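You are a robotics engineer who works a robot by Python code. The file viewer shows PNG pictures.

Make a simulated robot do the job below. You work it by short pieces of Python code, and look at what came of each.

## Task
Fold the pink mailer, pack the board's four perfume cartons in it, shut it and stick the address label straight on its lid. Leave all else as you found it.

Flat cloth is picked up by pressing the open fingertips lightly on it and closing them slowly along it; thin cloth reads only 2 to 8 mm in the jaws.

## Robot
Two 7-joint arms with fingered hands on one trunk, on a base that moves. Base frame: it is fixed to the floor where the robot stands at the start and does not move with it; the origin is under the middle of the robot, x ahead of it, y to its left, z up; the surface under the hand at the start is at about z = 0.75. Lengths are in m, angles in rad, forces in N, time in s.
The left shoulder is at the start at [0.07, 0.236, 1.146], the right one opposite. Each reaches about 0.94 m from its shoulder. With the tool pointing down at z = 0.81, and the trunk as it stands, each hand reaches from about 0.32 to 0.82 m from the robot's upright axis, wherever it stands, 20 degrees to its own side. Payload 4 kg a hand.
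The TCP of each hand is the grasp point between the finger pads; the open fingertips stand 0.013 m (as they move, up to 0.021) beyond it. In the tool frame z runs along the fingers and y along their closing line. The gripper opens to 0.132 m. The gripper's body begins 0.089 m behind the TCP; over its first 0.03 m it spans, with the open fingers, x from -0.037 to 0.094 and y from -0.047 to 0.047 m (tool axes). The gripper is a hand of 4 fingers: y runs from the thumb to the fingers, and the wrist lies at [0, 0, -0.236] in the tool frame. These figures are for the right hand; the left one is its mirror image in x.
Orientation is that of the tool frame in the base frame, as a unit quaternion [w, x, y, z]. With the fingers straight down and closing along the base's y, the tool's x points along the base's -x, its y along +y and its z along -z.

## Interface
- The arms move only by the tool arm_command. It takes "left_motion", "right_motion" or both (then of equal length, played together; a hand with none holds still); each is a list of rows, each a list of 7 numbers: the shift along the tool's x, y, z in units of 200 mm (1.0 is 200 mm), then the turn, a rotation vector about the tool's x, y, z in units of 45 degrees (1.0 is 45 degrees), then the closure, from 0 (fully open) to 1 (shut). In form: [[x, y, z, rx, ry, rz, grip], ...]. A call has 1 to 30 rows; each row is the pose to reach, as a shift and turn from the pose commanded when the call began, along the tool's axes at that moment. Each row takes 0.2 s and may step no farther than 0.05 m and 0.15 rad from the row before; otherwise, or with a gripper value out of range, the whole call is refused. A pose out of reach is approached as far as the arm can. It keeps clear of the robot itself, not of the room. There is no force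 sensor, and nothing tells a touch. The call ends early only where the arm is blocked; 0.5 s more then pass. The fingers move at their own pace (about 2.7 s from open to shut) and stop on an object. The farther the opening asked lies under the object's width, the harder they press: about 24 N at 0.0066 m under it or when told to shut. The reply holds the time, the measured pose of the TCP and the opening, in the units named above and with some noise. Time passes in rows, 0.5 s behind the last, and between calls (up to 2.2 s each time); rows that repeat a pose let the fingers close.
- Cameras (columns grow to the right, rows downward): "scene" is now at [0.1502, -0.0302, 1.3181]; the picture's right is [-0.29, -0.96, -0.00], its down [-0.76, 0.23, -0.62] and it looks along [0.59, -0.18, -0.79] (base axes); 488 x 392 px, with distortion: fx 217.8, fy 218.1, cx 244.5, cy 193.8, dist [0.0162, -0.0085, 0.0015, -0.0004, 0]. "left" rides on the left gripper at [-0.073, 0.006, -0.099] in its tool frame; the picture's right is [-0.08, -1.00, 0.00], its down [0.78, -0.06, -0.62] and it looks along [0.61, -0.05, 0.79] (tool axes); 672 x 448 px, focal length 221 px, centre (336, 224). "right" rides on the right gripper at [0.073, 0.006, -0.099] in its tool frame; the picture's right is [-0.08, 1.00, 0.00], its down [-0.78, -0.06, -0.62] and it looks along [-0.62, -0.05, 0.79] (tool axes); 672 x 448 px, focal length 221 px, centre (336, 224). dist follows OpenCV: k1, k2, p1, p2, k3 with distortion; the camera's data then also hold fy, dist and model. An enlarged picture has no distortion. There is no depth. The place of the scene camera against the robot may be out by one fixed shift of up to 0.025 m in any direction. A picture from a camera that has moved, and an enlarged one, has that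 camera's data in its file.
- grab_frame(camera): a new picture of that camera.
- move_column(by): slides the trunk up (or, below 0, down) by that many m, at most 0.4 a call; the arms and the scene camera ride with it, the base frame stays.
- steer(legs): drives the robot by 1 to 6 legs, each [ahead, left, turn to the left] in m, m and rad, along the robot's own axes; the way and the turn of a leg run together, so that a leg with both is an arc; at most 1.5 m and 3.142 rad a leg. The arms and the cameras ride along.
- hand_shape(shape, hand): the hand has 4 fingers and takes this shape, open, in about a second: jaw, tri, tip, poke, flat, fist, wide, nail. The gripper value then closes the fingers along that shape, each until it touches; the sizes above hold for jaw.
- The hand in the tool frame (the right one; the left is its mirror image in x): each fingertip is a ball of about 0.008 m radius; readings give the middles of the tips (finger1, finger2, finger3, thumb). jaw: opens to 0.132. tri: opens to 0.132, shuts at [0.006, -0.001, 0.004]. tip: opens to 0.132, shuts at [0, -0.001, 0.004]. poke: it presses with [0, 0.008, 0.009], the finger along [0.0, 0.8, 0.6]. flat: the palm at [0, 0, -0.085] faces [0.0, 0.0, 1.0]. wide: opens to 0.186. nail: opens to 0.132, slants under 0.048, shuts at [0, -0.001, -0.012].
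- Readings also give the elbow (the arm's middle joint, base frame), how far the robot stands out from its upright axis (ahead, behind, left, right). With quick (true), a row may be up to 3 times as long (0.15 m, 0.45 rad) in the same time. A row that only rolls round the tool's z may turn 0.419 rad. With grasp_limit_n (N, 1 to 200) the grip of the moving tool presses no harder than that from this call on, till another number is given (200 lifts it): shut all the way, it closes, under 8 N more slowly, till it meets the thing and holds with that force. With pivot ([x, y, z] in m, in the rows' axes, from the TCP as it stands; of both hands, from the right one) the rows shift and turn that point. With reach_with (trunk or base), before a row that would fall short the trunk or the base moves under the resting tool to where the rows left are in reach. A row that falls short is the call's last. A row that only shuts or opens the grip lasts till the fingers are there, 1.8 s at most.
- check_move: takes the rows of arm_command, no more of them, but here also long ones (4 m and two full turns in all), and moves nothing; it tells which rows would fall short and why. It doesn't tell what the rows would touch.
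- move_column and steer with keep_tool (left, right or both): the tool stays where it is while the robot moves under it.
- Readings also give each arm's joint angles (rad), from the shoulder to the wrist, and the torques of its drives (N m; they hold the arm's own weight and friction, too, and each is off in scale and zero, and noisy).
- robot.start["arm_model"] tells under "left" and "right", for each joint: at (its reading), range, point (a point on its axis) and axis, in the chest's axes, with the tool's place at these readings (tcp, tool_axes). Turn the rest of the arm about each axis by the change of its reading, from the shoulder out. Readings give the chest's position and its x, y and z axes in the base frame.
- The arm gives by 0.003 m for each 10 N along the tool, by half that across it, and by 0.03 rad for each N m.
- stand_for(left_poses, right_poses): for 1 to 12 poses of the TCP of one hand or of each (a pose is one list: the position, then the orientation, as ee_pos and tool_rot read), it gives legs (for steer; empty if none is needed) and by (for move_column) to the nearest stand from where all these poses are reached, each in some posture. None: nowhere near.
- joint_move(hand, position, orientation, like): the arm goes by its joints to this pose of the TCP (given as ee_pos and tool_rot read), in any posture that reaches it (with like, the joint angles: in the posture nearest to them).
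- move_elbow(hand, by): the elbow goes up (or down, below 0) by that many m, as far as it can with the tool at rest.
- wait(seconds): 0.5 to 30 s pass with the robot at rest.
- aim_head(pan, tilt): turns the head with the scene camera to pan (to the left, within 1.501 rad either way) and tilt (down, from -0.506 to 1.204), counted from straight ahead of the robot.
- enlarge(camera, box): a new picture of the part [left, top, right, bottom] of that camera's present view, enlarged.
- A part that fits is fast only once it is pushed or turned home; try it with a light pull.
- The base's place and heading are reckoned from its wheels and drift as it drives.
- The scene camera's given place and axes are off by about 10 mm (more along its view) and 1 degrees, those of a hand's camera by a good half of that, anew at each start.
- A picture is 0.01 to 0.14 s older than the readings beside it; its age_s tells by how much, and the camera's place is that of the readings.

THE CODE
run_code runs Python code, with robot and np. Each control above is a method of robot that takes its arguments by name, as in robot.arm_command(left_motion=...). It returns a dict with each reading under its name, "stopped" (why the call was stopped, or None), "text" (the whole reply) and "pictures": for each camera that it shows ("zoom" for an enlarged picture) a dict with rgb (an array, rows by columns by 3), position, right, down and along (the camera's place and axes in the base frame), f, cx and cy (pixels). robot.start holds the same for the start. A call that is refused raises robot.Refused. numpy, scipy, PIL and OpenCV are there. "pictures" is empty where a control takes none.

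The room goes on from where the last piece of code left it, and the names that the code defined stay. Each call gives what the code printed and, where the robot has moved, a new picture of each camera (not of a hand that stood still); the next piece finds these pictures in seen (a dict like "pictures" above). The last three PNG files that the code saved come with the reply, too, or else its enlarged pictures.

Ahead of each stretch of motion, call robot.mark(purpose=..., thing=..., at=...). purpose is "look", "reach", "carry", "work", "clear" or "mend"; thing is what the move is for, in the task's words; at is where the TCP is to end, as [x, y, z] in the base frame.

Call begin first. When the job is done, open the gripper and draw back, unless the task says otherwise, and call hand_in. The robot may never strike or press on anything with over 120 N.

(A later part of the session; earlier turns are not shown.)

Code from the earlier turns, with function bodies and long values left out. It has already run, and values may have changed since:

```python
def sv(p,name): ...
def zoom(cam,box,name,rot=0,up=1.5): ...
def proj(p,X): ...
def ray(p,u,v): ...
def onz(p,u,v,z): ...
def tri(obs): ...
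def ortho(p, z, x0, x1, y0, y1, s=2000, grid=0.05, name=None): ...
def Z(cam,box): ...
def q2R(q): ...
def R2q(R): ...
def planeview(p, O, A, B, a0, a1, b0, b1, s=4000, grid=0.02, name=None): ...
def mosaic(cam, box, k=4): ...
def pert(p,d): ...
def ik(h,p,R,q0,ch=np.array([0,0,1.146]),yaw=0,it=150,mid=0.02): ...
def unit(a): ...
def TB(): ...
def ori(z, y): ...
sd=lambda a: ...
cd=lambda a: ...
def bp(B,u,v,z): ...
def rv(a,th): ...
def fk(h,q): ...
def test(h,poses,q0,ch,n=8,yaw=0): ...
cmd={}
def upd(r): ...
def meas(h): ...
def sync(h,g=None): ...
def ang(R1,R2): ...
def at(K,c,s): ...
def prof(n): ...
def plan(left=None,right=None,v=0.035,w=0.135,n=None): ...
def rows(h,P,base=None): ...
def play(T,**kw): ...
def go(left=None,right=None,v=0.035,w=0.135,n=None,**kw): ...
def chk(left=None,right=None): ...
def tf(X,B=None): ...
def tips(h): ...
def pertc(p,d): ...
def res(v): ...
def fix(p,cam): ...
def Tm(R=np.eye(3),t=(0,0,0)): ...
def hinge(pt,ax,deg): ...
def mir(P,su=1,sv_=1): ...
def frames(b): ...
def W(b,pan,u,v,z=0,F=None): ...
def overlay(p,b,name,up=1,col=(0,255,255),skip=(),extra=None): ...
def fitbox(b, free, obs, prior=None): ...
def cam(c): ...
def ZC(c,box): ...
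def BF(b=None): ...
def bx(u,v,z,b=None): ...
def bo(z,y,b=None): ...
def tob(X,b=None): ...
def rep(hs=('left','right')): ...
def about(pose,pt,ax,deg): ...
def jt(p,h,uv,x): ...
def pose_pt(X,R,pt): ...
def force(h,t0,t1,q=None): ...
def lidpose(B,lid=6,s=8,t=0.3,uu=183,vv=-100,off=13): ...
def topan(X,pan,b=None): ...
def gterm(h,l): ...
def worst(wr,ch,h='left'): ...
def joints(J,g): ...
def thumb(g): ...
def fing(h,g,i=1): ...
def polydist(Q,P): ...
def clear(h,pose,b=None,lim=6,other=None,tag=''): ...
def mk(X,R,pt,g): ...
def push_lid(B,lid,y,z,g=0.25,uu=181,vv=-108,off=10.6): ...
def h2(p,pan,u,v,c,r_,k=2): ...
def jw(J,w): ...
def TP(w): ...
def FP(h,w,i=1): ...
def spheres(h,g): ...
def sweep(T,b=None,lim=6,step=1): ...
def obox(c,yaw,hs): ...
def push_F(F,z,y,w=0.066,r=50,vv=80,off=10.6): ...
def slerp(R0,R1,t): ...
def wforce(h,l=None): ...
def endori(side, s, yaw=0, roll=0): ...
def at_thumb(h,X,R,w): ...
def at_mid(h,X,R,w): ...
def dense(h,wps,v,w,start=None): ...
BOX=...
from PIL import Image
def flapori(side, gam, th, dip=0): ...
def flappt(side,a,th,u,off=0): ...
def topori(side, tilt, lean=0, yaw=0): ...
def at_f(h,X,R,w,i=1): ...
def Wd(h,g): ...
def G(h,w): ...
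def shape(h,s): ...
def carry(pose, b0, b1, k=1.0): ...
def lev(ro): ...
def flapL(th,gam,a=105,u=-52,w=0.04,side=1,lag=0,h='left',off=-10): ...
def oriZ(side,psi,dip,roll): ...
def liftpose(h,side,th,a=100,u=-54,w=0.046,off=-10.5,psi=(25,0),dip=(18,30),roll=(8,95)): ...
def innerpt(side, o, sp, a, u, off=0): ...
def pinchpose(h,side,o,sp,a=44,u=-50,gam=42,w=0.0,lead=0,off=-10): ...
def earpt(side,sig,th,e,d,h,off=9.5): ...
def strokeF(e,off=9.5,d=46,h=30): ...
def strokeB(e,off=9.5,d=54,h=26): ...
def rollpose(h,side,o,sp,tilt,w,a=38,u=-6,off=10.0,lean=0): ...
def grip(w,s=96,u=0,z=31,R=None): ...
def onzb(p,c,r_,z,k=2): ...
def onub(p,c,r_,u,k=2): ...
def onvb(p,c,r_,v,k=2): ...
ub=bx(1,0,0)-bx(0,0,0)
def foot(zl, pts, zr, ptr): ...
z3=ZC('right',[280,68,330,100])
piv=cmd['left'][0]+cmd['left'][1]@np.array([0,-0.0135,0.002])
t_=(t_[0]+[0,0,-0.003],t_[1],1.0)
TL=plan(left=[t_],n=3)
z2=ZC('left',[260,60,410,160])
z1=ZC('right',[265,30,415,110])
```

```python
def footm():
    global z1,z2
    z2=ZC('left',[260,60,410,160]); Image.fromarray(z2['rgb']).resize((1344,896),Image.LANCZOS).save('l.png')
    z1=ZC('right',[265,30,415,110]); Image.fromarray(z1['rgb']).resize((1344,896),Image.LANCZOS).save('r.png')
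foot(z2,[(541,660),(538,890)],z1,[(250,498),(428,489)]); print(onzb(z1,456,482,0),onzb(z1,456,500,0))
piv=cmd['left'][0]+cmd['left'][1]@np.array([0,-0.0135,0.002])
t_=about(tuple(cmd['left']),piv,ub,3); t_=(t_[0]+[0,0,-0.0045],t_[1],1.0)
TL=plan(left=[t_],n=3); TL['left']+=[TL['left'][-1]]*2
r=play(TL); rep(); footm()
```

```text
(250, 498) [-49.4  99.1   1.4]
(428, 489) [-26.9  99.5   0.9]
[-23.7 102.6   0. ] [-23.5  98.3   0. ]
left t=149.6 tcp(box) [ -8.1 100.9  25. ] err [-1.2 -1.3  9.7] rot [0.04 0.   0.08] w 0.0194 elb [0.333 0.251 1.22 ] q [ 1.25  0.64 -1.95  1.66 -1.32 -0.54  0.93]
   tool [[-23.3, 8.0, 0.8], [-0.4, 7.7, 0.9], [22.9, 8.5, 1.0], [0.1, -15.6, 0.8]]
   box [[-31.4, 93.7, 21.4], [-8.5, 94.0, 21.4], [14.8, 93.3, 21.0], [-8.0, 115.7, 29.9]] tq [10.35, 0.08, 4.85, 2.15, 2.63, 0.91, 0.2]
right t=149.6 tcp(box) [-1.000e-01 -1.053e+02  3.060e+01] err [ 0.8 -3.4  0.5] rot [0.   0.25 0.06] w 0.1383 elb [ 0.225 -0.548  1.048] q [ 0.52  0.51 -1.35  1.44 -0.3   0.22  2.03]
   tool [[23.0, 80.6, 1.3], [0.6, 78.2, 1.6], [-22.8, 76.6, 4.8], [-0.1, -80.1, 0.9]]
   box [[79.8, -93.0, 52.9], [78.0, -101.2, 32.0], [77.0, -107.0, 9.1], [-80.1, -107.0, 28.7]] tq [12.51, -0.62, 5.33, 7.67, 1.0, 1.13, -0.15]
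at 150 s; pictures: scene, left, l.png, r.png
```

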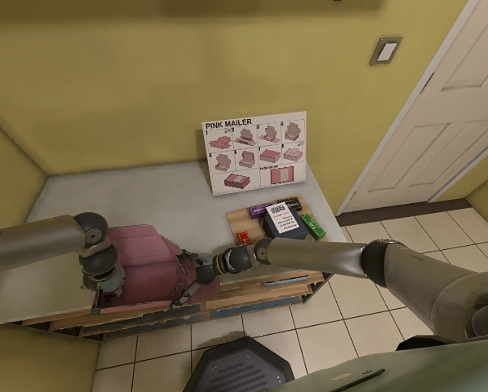

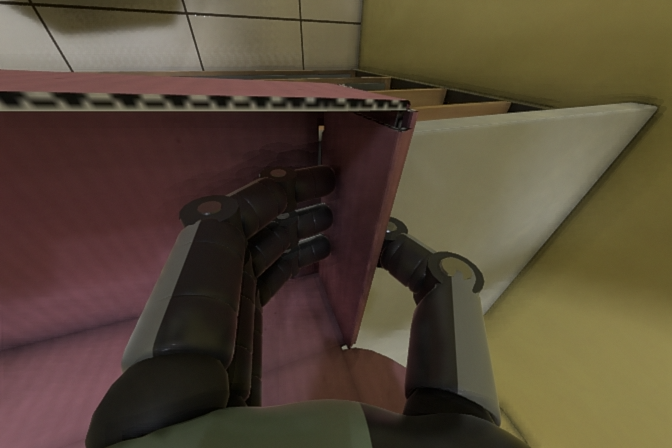

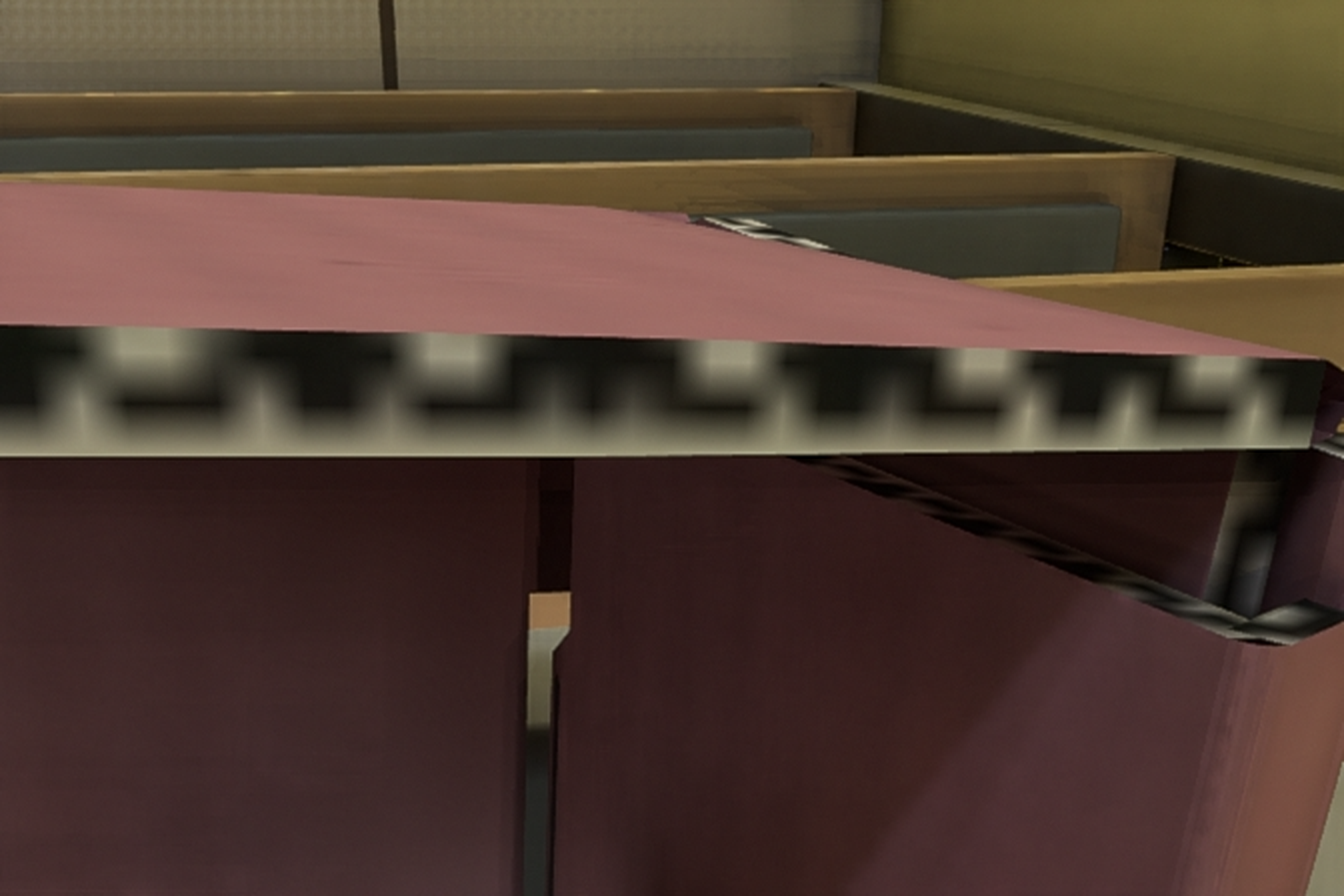

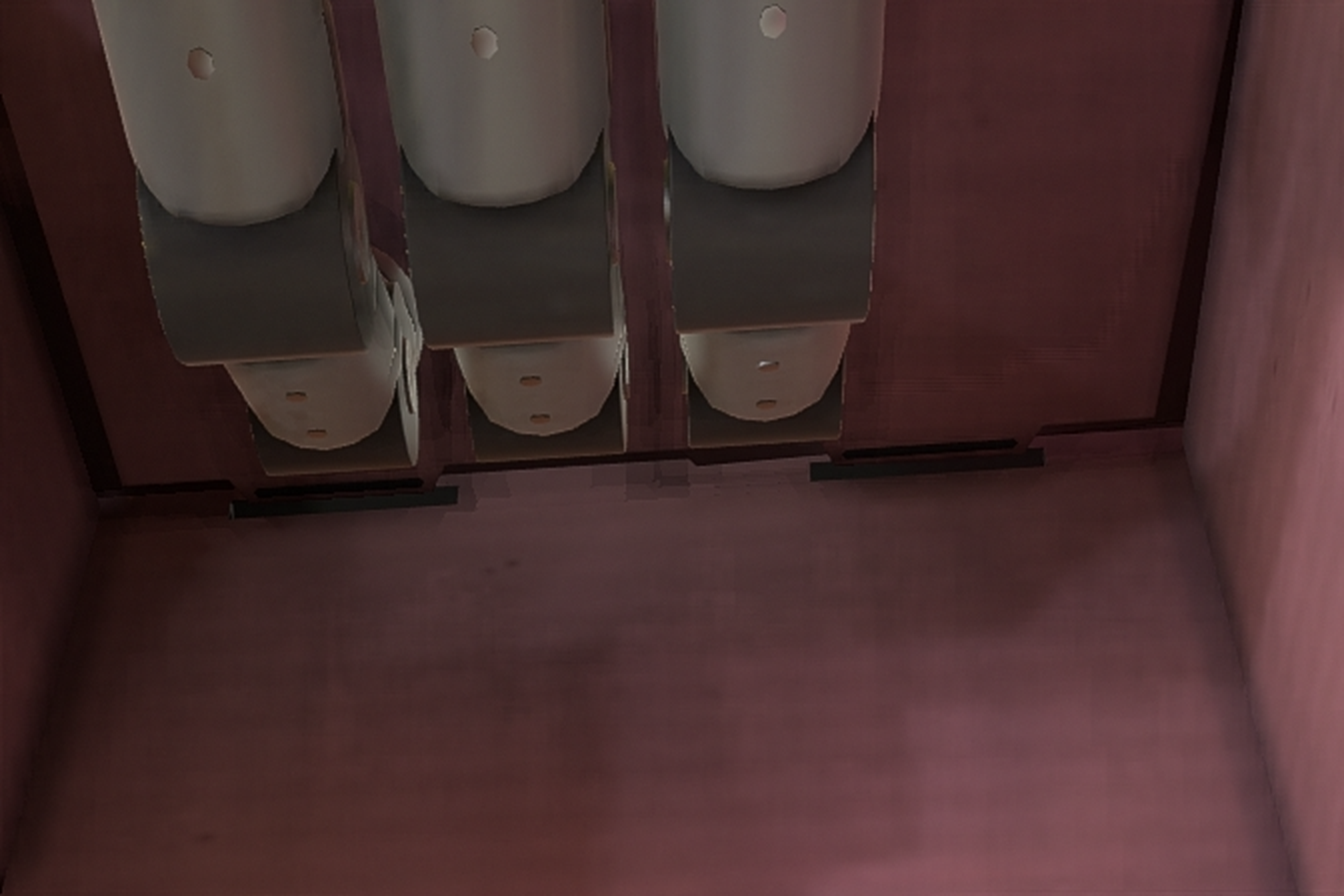

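```python
t_=mk(bx(-8,104,24),topori(1,-12),np.array([0,0,0.003]),G('left',0.026))
robot.mark(purpose='work',thing='pink mailer: try whether the left tabs hold',at=[float(x) for x in t_[0]])
TL=plan(left=[t_],n=3); TL['left']+=[TL['left'][-1]]*2
r=play(TL); rep(); footm()
```

```text
left t=152.0 tcp(box) [-10.6 103.3  25.5] err [-2.6  0.1 -1.4] rot [-0.02  0.05  0.3 ] w 0.0253 elb [0.309 0.289 1.233] q [ 1.26  0.78 -1.91  1.7  -1.19 -0.45  0.78]
   tool [[-23.2, 11.9, 2.4], [-0.1, 11.6, 2.0], [23.5, 11.0, 0.9], [0.6, -17.6, 0.9]]
   box [[-33.8, 92.0, 20.7], [-10.7, 92.4, 21.1], [12.9, 92.8, 22.3], [-10.1, 120.7, 28.3]] tq [18.53, 4.75, 7.96, 1.6, -0.62, -0.34, 0.2]
right t=152.0 tcp(box) [   0.8 -101.4   30.8] err [1.8 0.4 0.7] rot [-0.16  0.35  0.34] w 0.1378 elb [ 0.222 -0.546  1.051] q [ 0.52  0.51 -1.35  1.45 -0.3   0.22  2.03]
   tool [[23.3, 78.6, 3.0], [0.6, 78.2, 1.6], [-22.8, 76.6, 4.8], [-0.1, -80.1, 0.9]]
   box [[78.6, -87.1, 52.5], [78.9, -96.9, 32.0], [77.9, -102.8, 9.1], [-79.3, -103.5, 29.1]] tq [12.54, 1.22, 5.29, 5.59, 0.88, 0.7, -0.08]
at 152 s; pictures: scene, left, l.png, r.png
```

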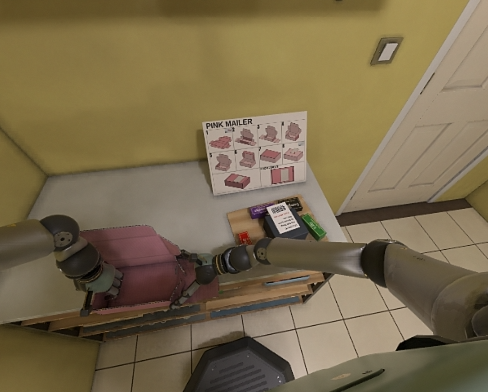

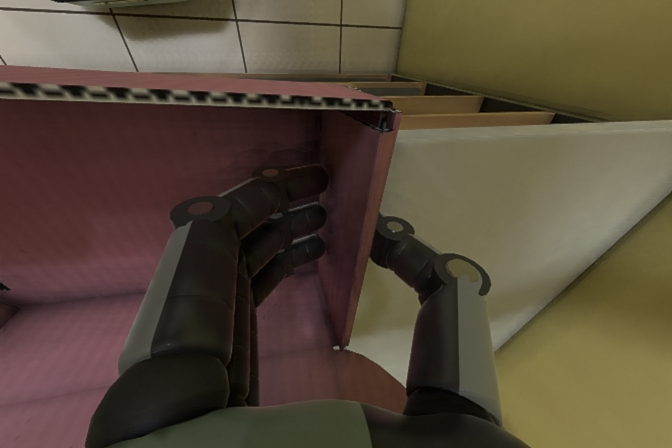

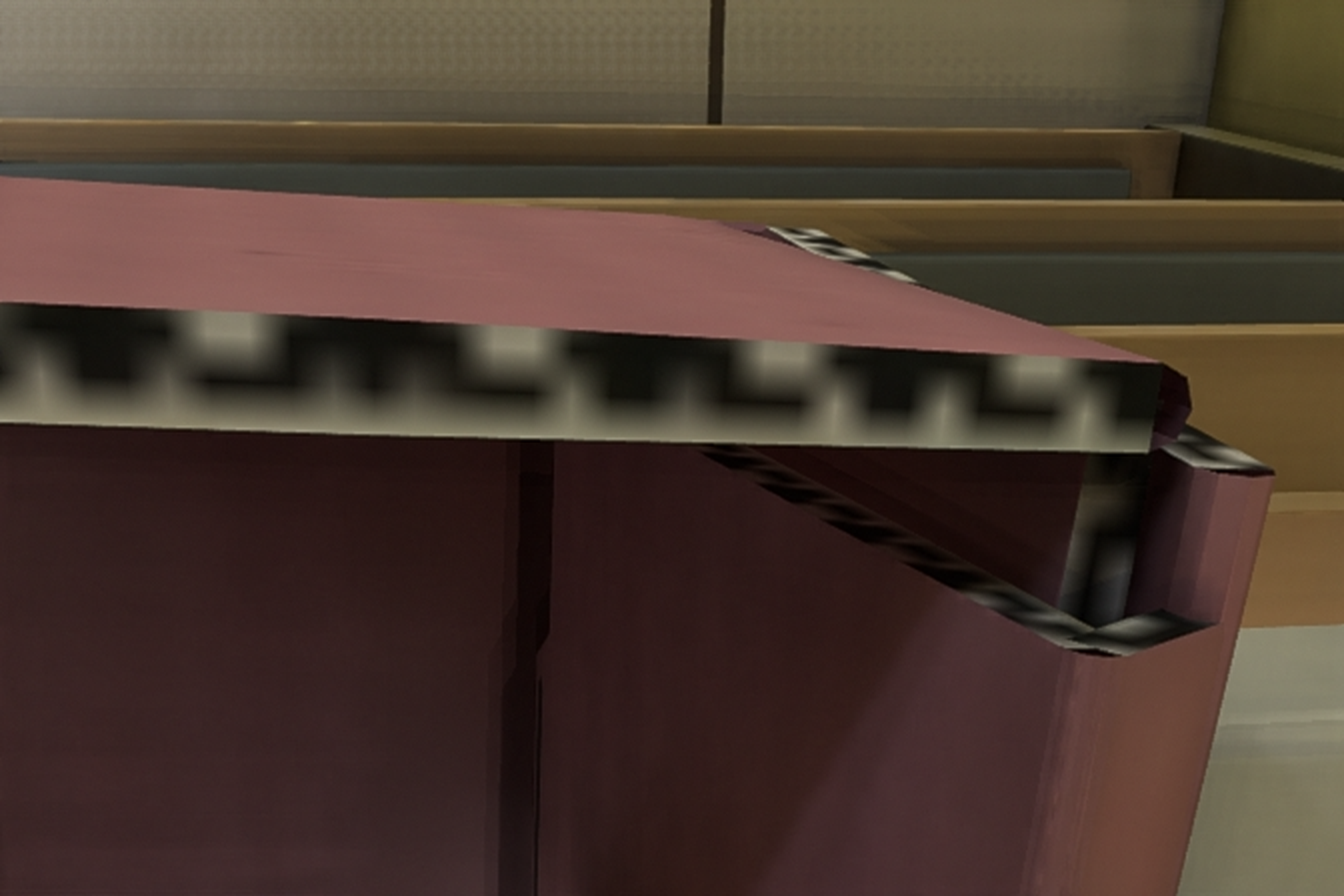

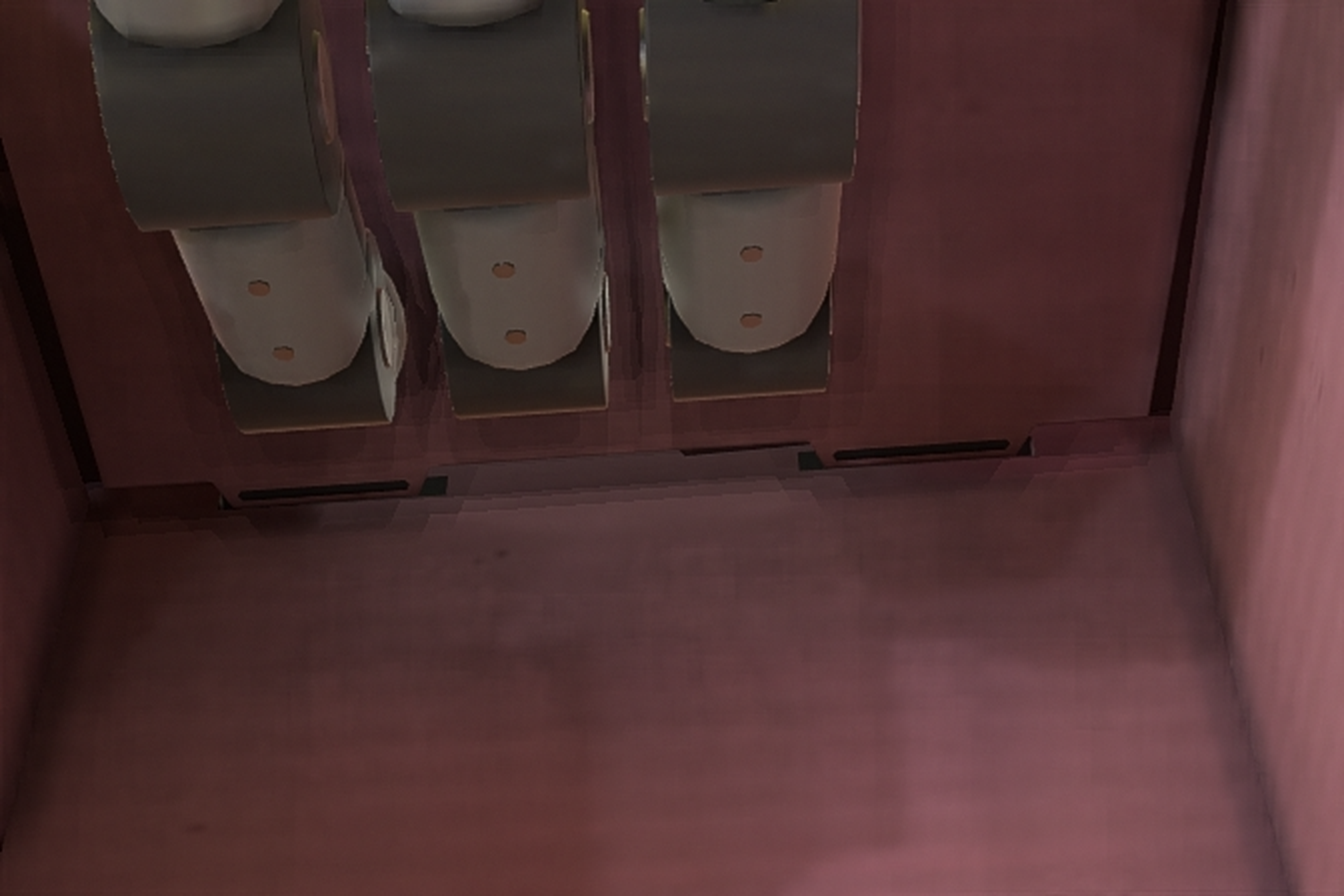

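```python
g6=(cmd['right'][0],cmd['right'][1],G('right',0.134))
robot.mark(purpose='mend',thing='pink mailer: walls upright, left tabs home',at=[float(x) for x in cmd['left'][0]])
r=play({'right':[g6]*4}); rep(('right',)); footm()
pr=cam('right'); overlay(pr,dict(BOX,oL=90,sL=60,iL=115),'r0.png',2)
```

```text
right t=154.3 tcp(box) [   0.4 -102.    31. ] err [ 1.4 -0.1  0.9] rot [-0.18  0.33  0.22] w 0.1366 elb [ 0.222 -0.546  1.051] q [ 0.51  0.51 -1.35  1.45 -0.3   0.22  2.03]
   tool [[23.1, 77.6, 3.1], [-0.1, 76.5, 2.8], [-23.3, 75.2, 5.5], [0.5, -79.0, 2.4]]
   box [[77.2, -87.8, 52.5], [76.8, -96.9, 31.1], [76.1, -103.2, 8.6], [-78.6, -102.3, 29.2]] tq [12.66, 1.6, 5.13, 6.39, 0.71, 0.72, -0.08]
at 154 s; pictures: scene, l.png, r.png, r0.png
```

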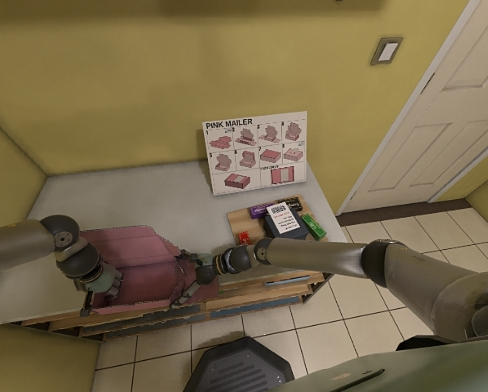

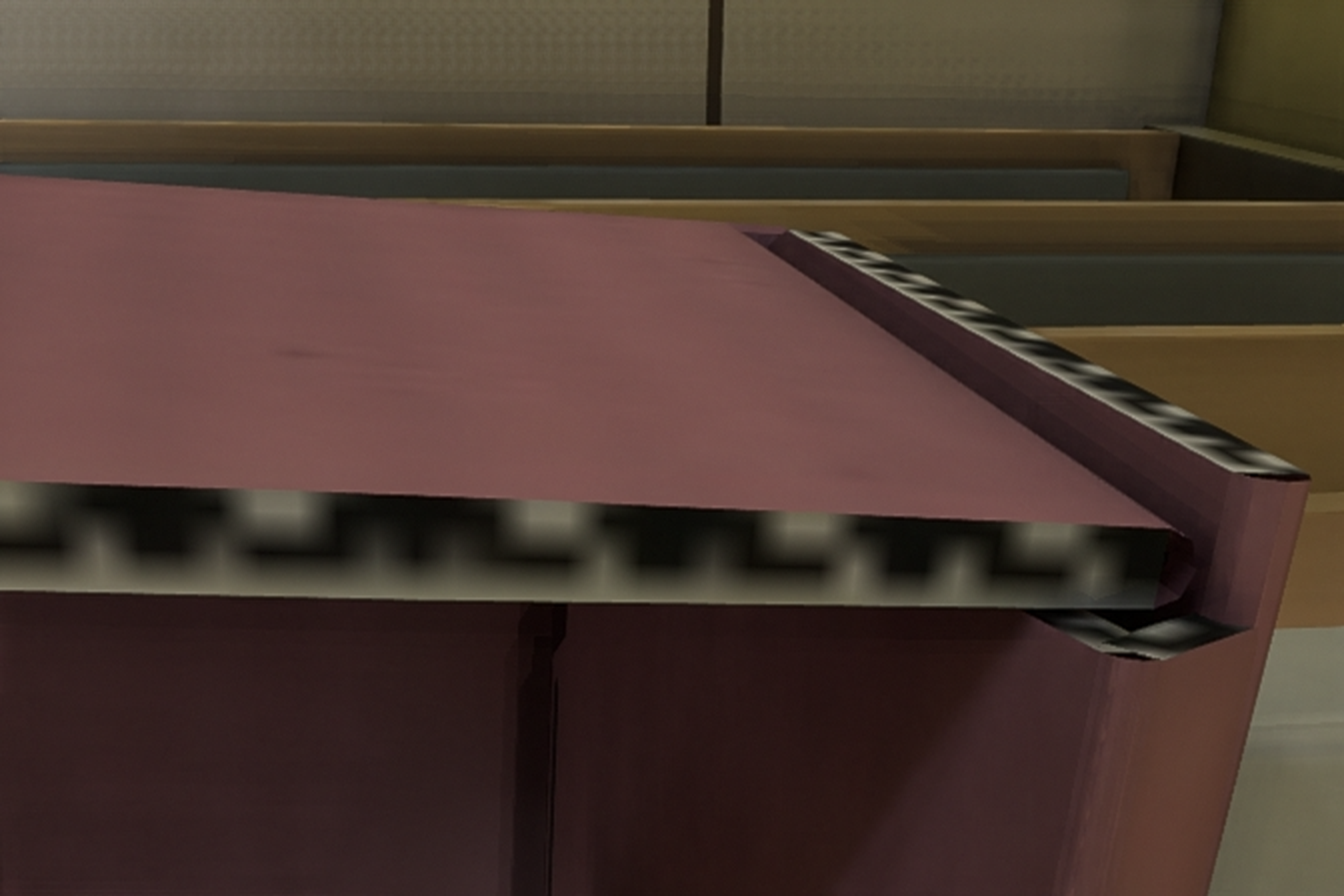

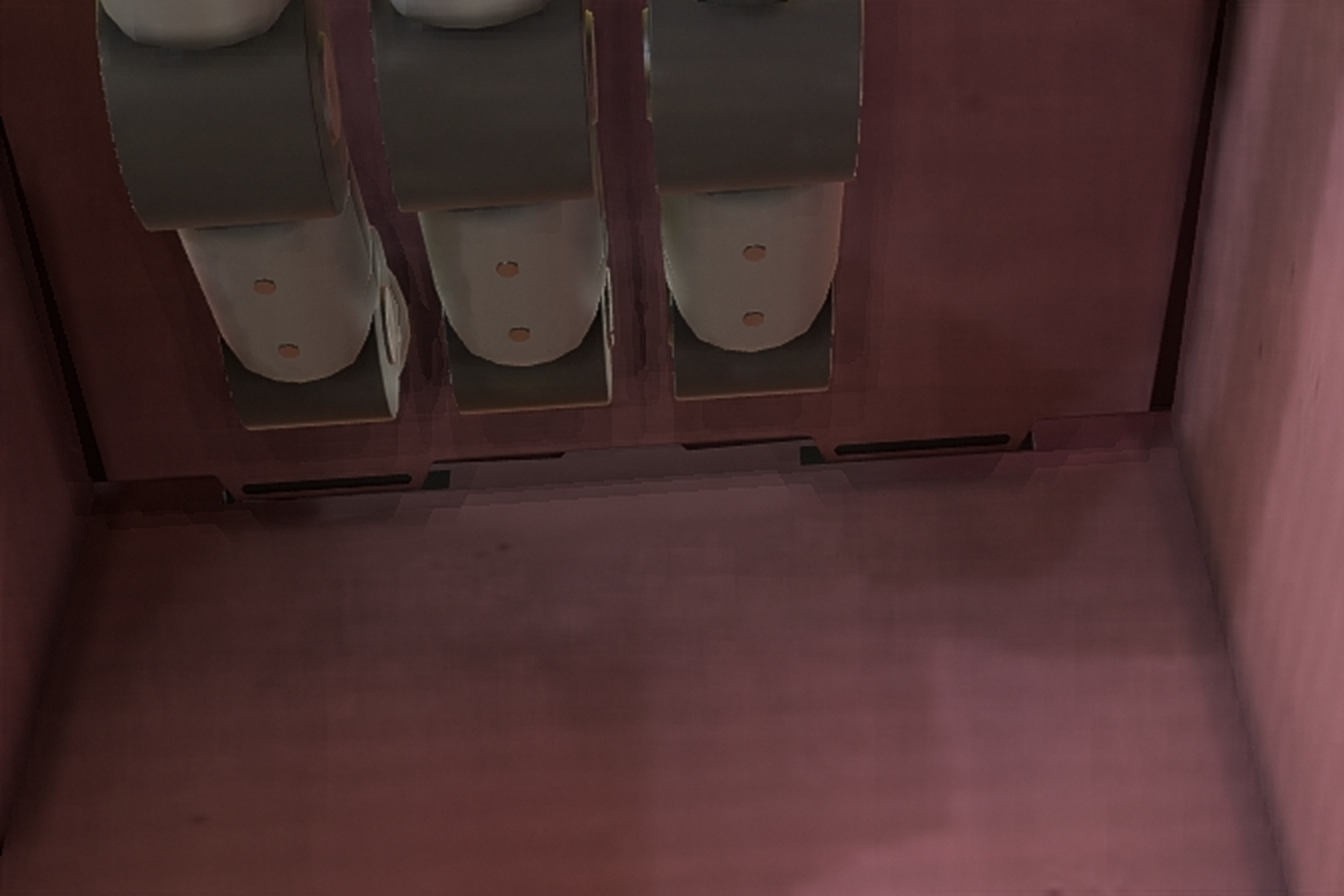

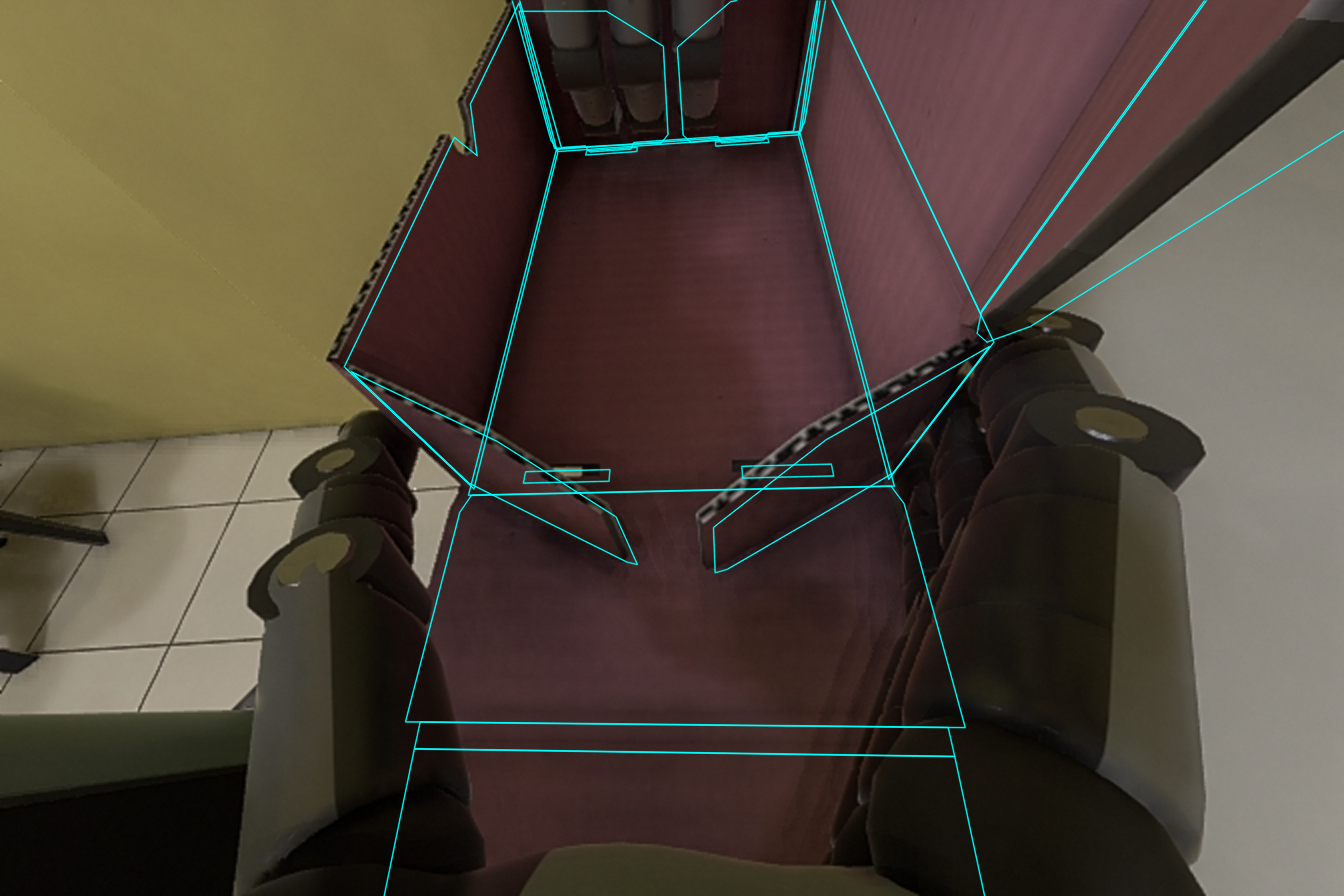

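```python
import inspect
print(BOX)
print(cmd)
rep()
```

```text
{'u': -166.8, 'v': -62.3, 'yaw': -3.0, 'pitch': 0, 'z': 0, 'B': 91.6, 'lid': -2, 'dR': 31.0, 'tuck': 2.1, 'dL': 1.6, 'F': 90.9, 'eFL': 90, 'eBL': 90, 'oL': 87.8, 'sL': 39.9, 'iL': 56.4, 'eFR': 63.8, 'eBR': 61.4}
{'left': [array([0.44232295, 0.14004733, 0.77953444]), array([[ 9.86199048e-01, -1.61946030e-01,  3.44226914e-02],
       [-1.65564001e-01, -9.64648232e-01,  2.05042311e-01],
       [-5.51401008e-18, -2.07911691e-01, -9.78147601e-01]]), np.float64(0.8602150537634409)], 'right': [array([ 0.41521671, -0.06359867,  0.78267631]), array([[ 0.03023893,  0.99047583,  0.13432511],
       [ 0.37406171, -0.13583508,  0.91740213],
       [ 0.9269107 ,  0.02250462, -0.37460659]]), 0.27956989247311825]}
left t=154.3 tcp(box) [-10.7 103.6  25.2] err [-2.7  0.4 -1.7] rot [0.09 0.05 0.31] w 0.0229 elb [0.309 0.289 1.233] q [ 1.26  0.78 -1.91  1.7  -1.19 -0.45  0.78]
   tool [[-23.0, 10.4, 2.3], [0.0, 10.9, 0.3], [23.5, 11.0, 0.9], [0.4, -18.0, 2.7]]
   box [[-33.6, 93.8, 20.8], [-10.6, 93.0, 22.6], [12.9, 93.1, 22.0], [-10.4, 121.8, 26.3]] tq [19.74, 4.07, 8.61, 2.25, -0.39, -0.27, 0.21]
right t=154.3 tcp(box) [   0.4 -102.    31. ] err [ 1.4 -0.1  0.9] rot [-0.18  0.33  0.22] w 0.1366 elb [ 0.222 -0.546  1.051] q [ 0.51  0.51 -1.35  1.45 -0.3   0.22  2.03]
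   tool [[23.1, 77.6, 3.1], [-0.1, 76.5, 2.8], [-23.3, 75.2, 5.5], [0.5, -79.0, 2.4]]
   box [[77.2, -87.8, 52.5], [76.8, -96.9, 31.1], [76.1, -103.2, 8.6], [-78.6, -102.3, 29.2]] tq [12.66, 1.6, 5.13, 6.39, 0.71, 0.72, -0.08]
at 154 s; pictures: none, as the robot has not moved
```

```python
footm()
p=cam('scene'); 
ps=ZC('scene',[40,180,240,340]); Image.fromarray(ps['rgb']).resize((976,784),Image.LANCZOS).save('s.png')
```

```text
at 154 s; pictures: l.png, r.png, s.png
```

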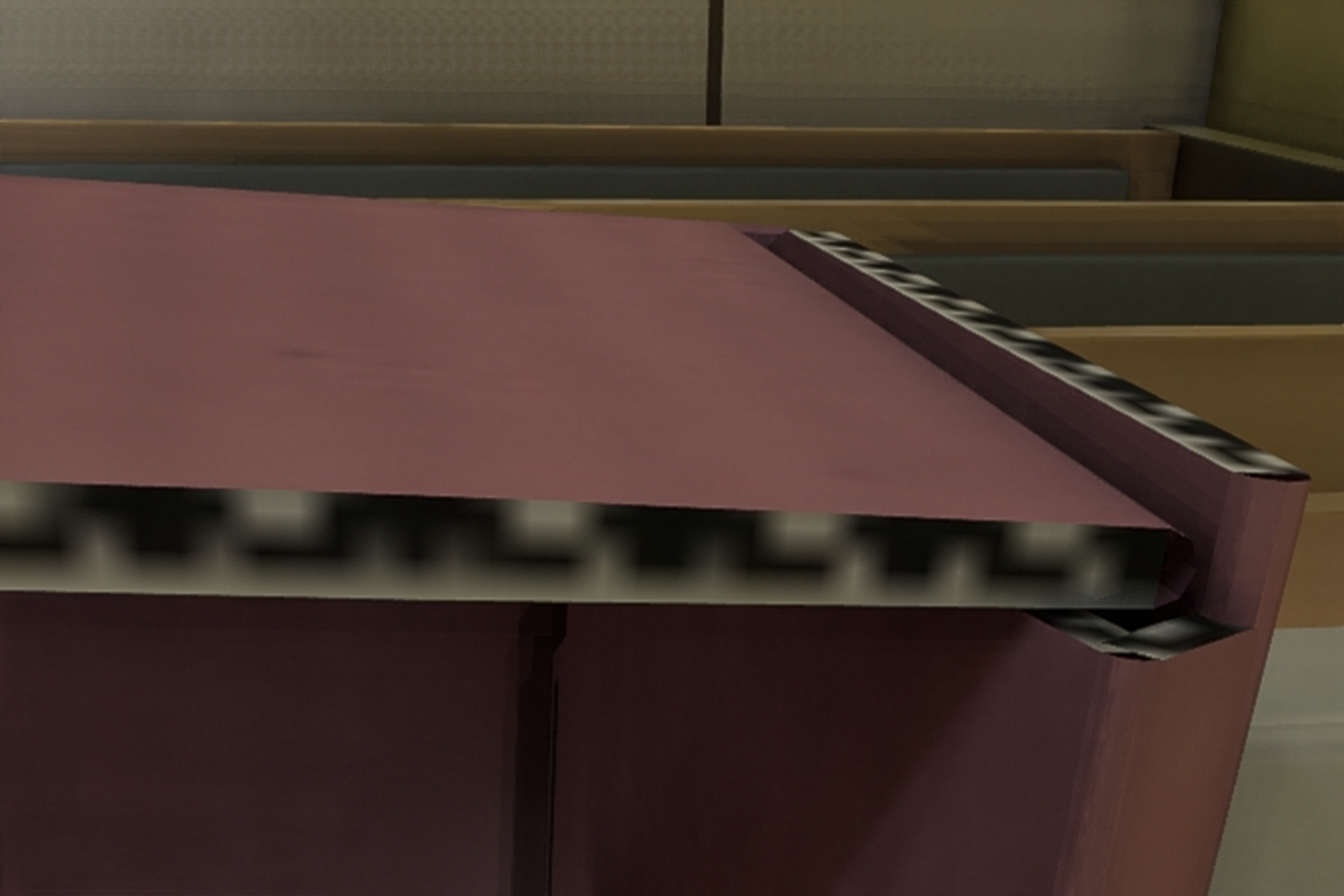

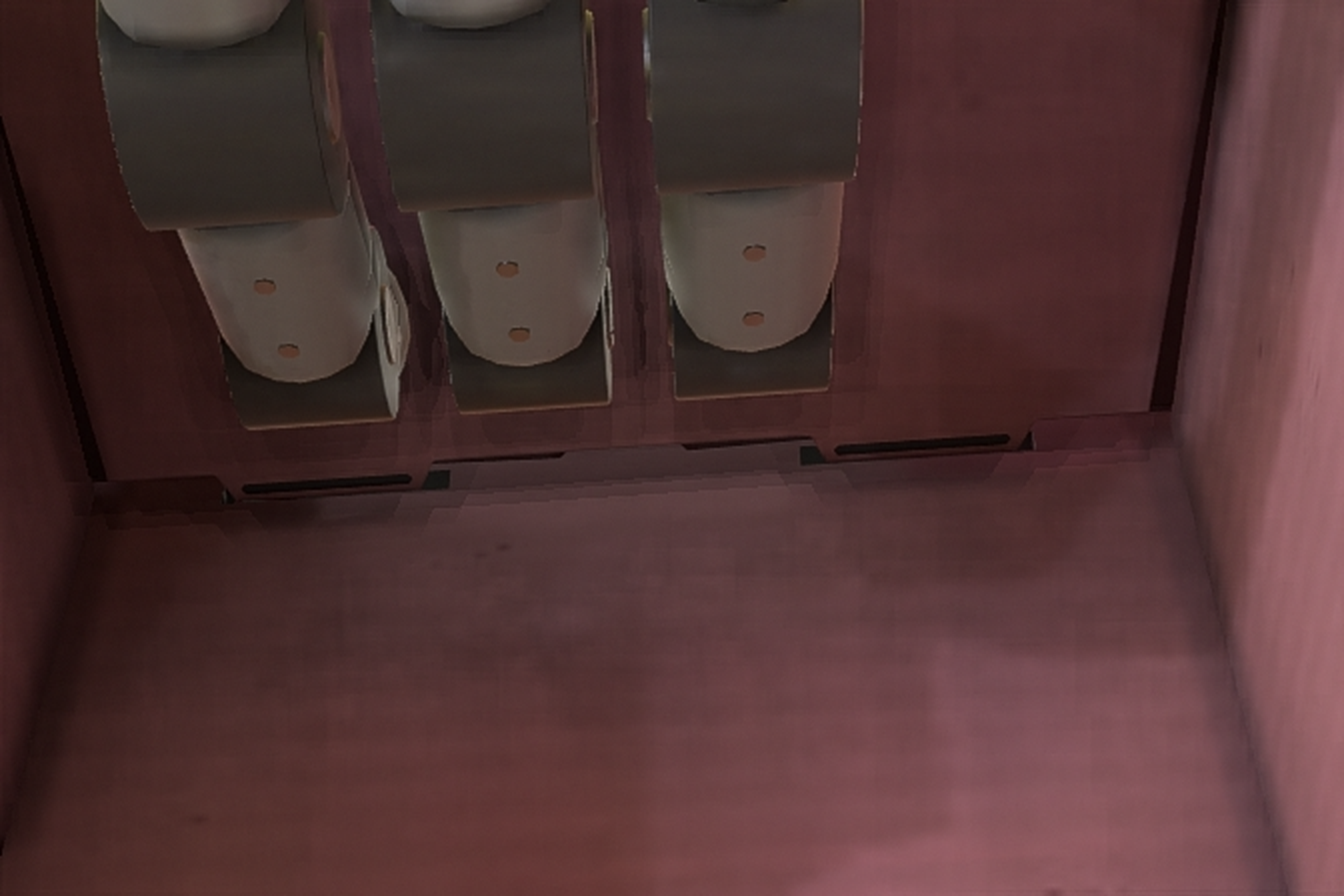

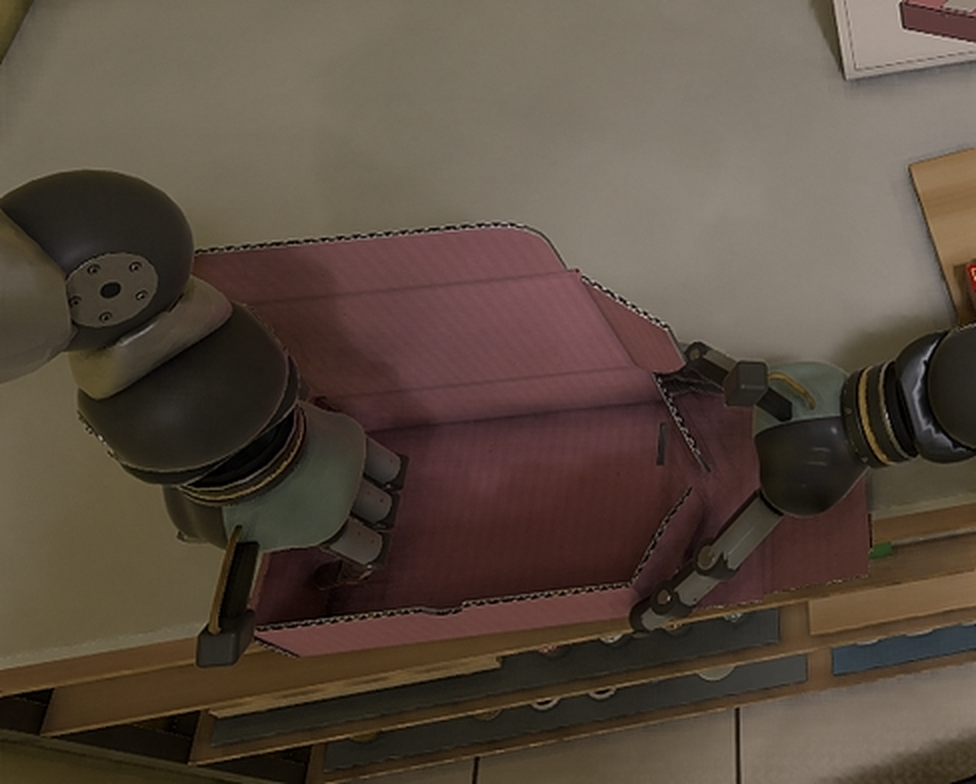

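```python
za=ZC('right',[280,70,325,100]); Image.fromarray(za['rgb']).resize((1344,896),Image.LANCZOS).save('a.png')
zb=ZC('right',[345,63,390,93]); Image.fromarray(zb['rgb']).resize((1344,896),Image.LANCZOS).save('b.png')
pl=cam('left'); pr=cam('right')
Image.fromarray(np.vstack([pl['rgb'],pr['rgb']])).resize((1008,1344),Image.LANCZOS).save('c.png')
```

```text
at 154 s; pictures: a.png, b.png, c.png
```

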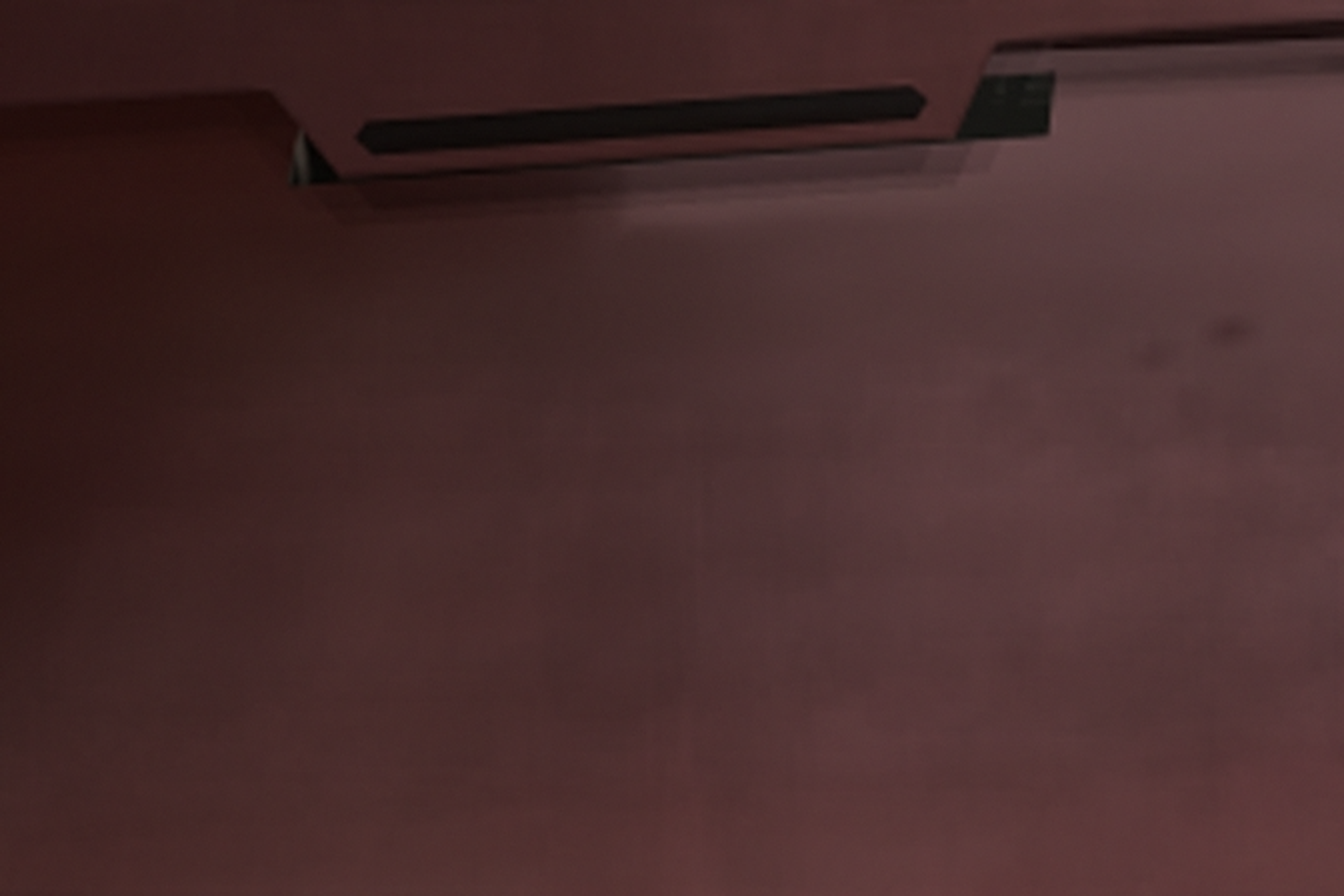

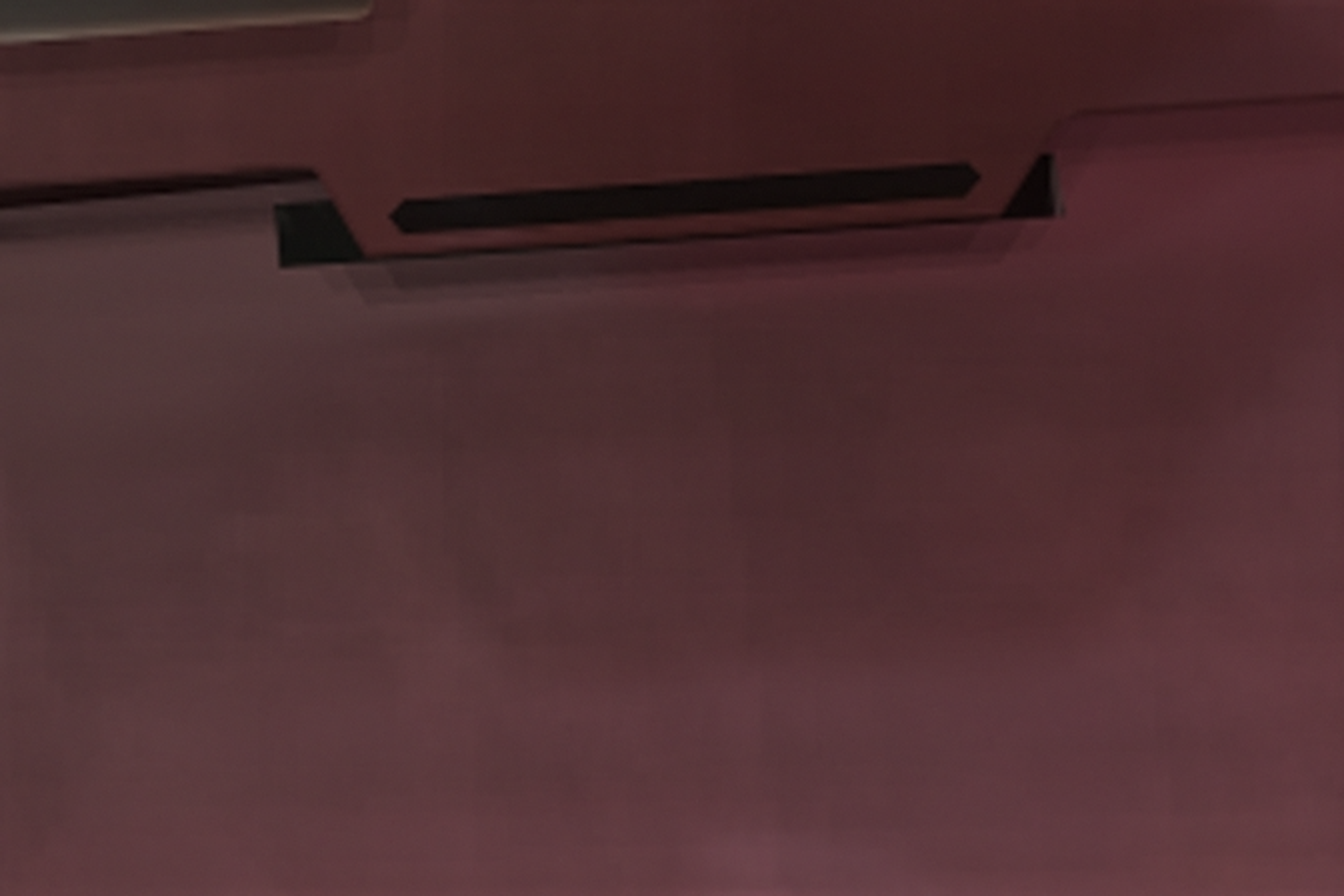

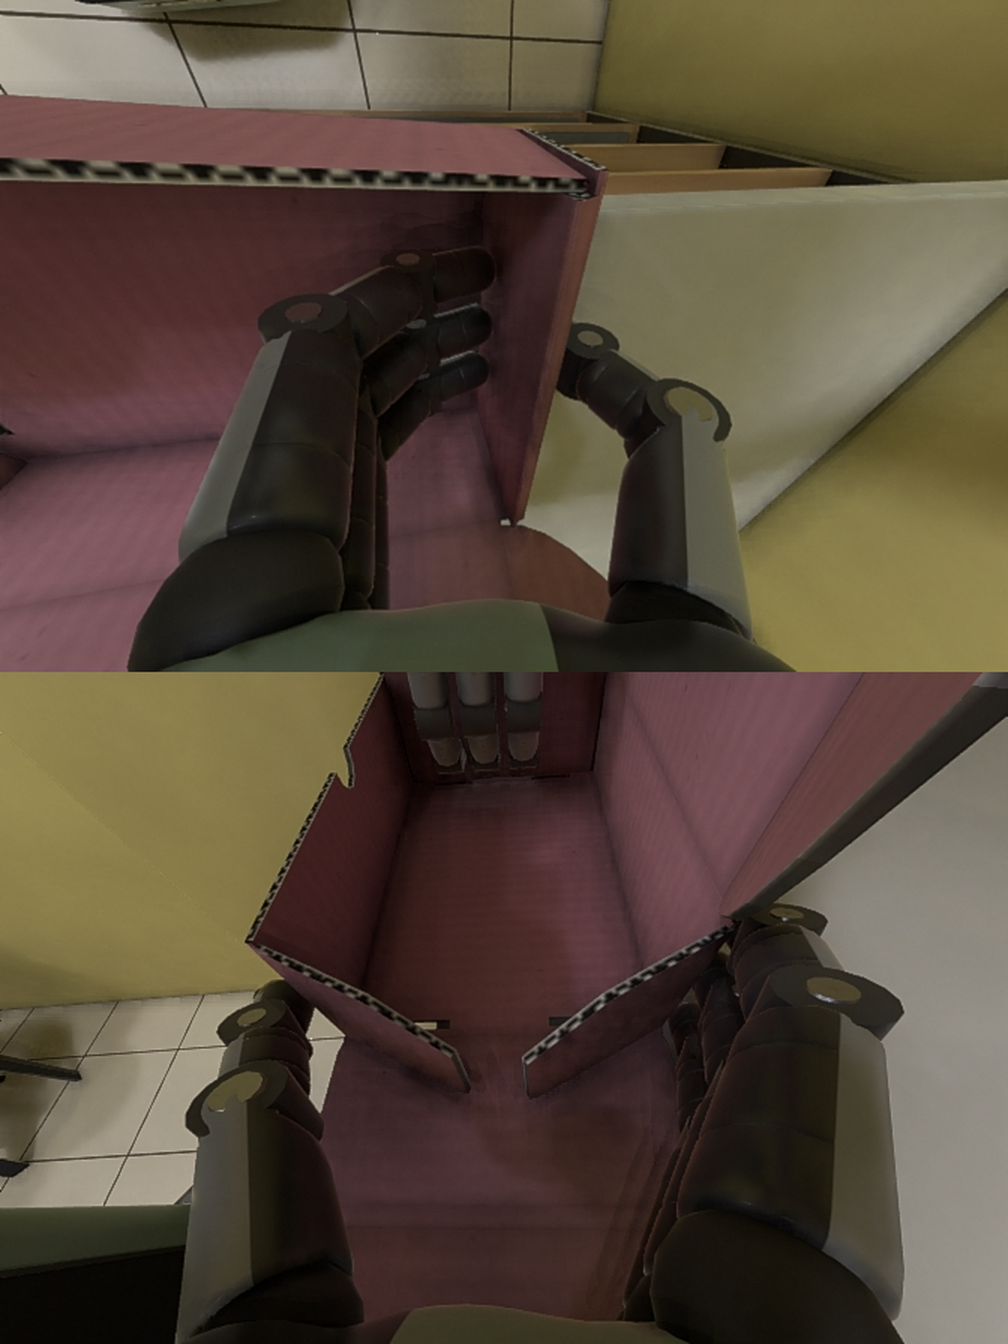

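```python
zc=ZC('left',[110,130,530,410]); Image.fromarray(np.clip(zc['rgb']*1.8,0,255).astype(np.uint8)).resize((1344,896),Image.LANCZOS).save('a.png')
```

```text
at 154 s; pictures: a.png
```

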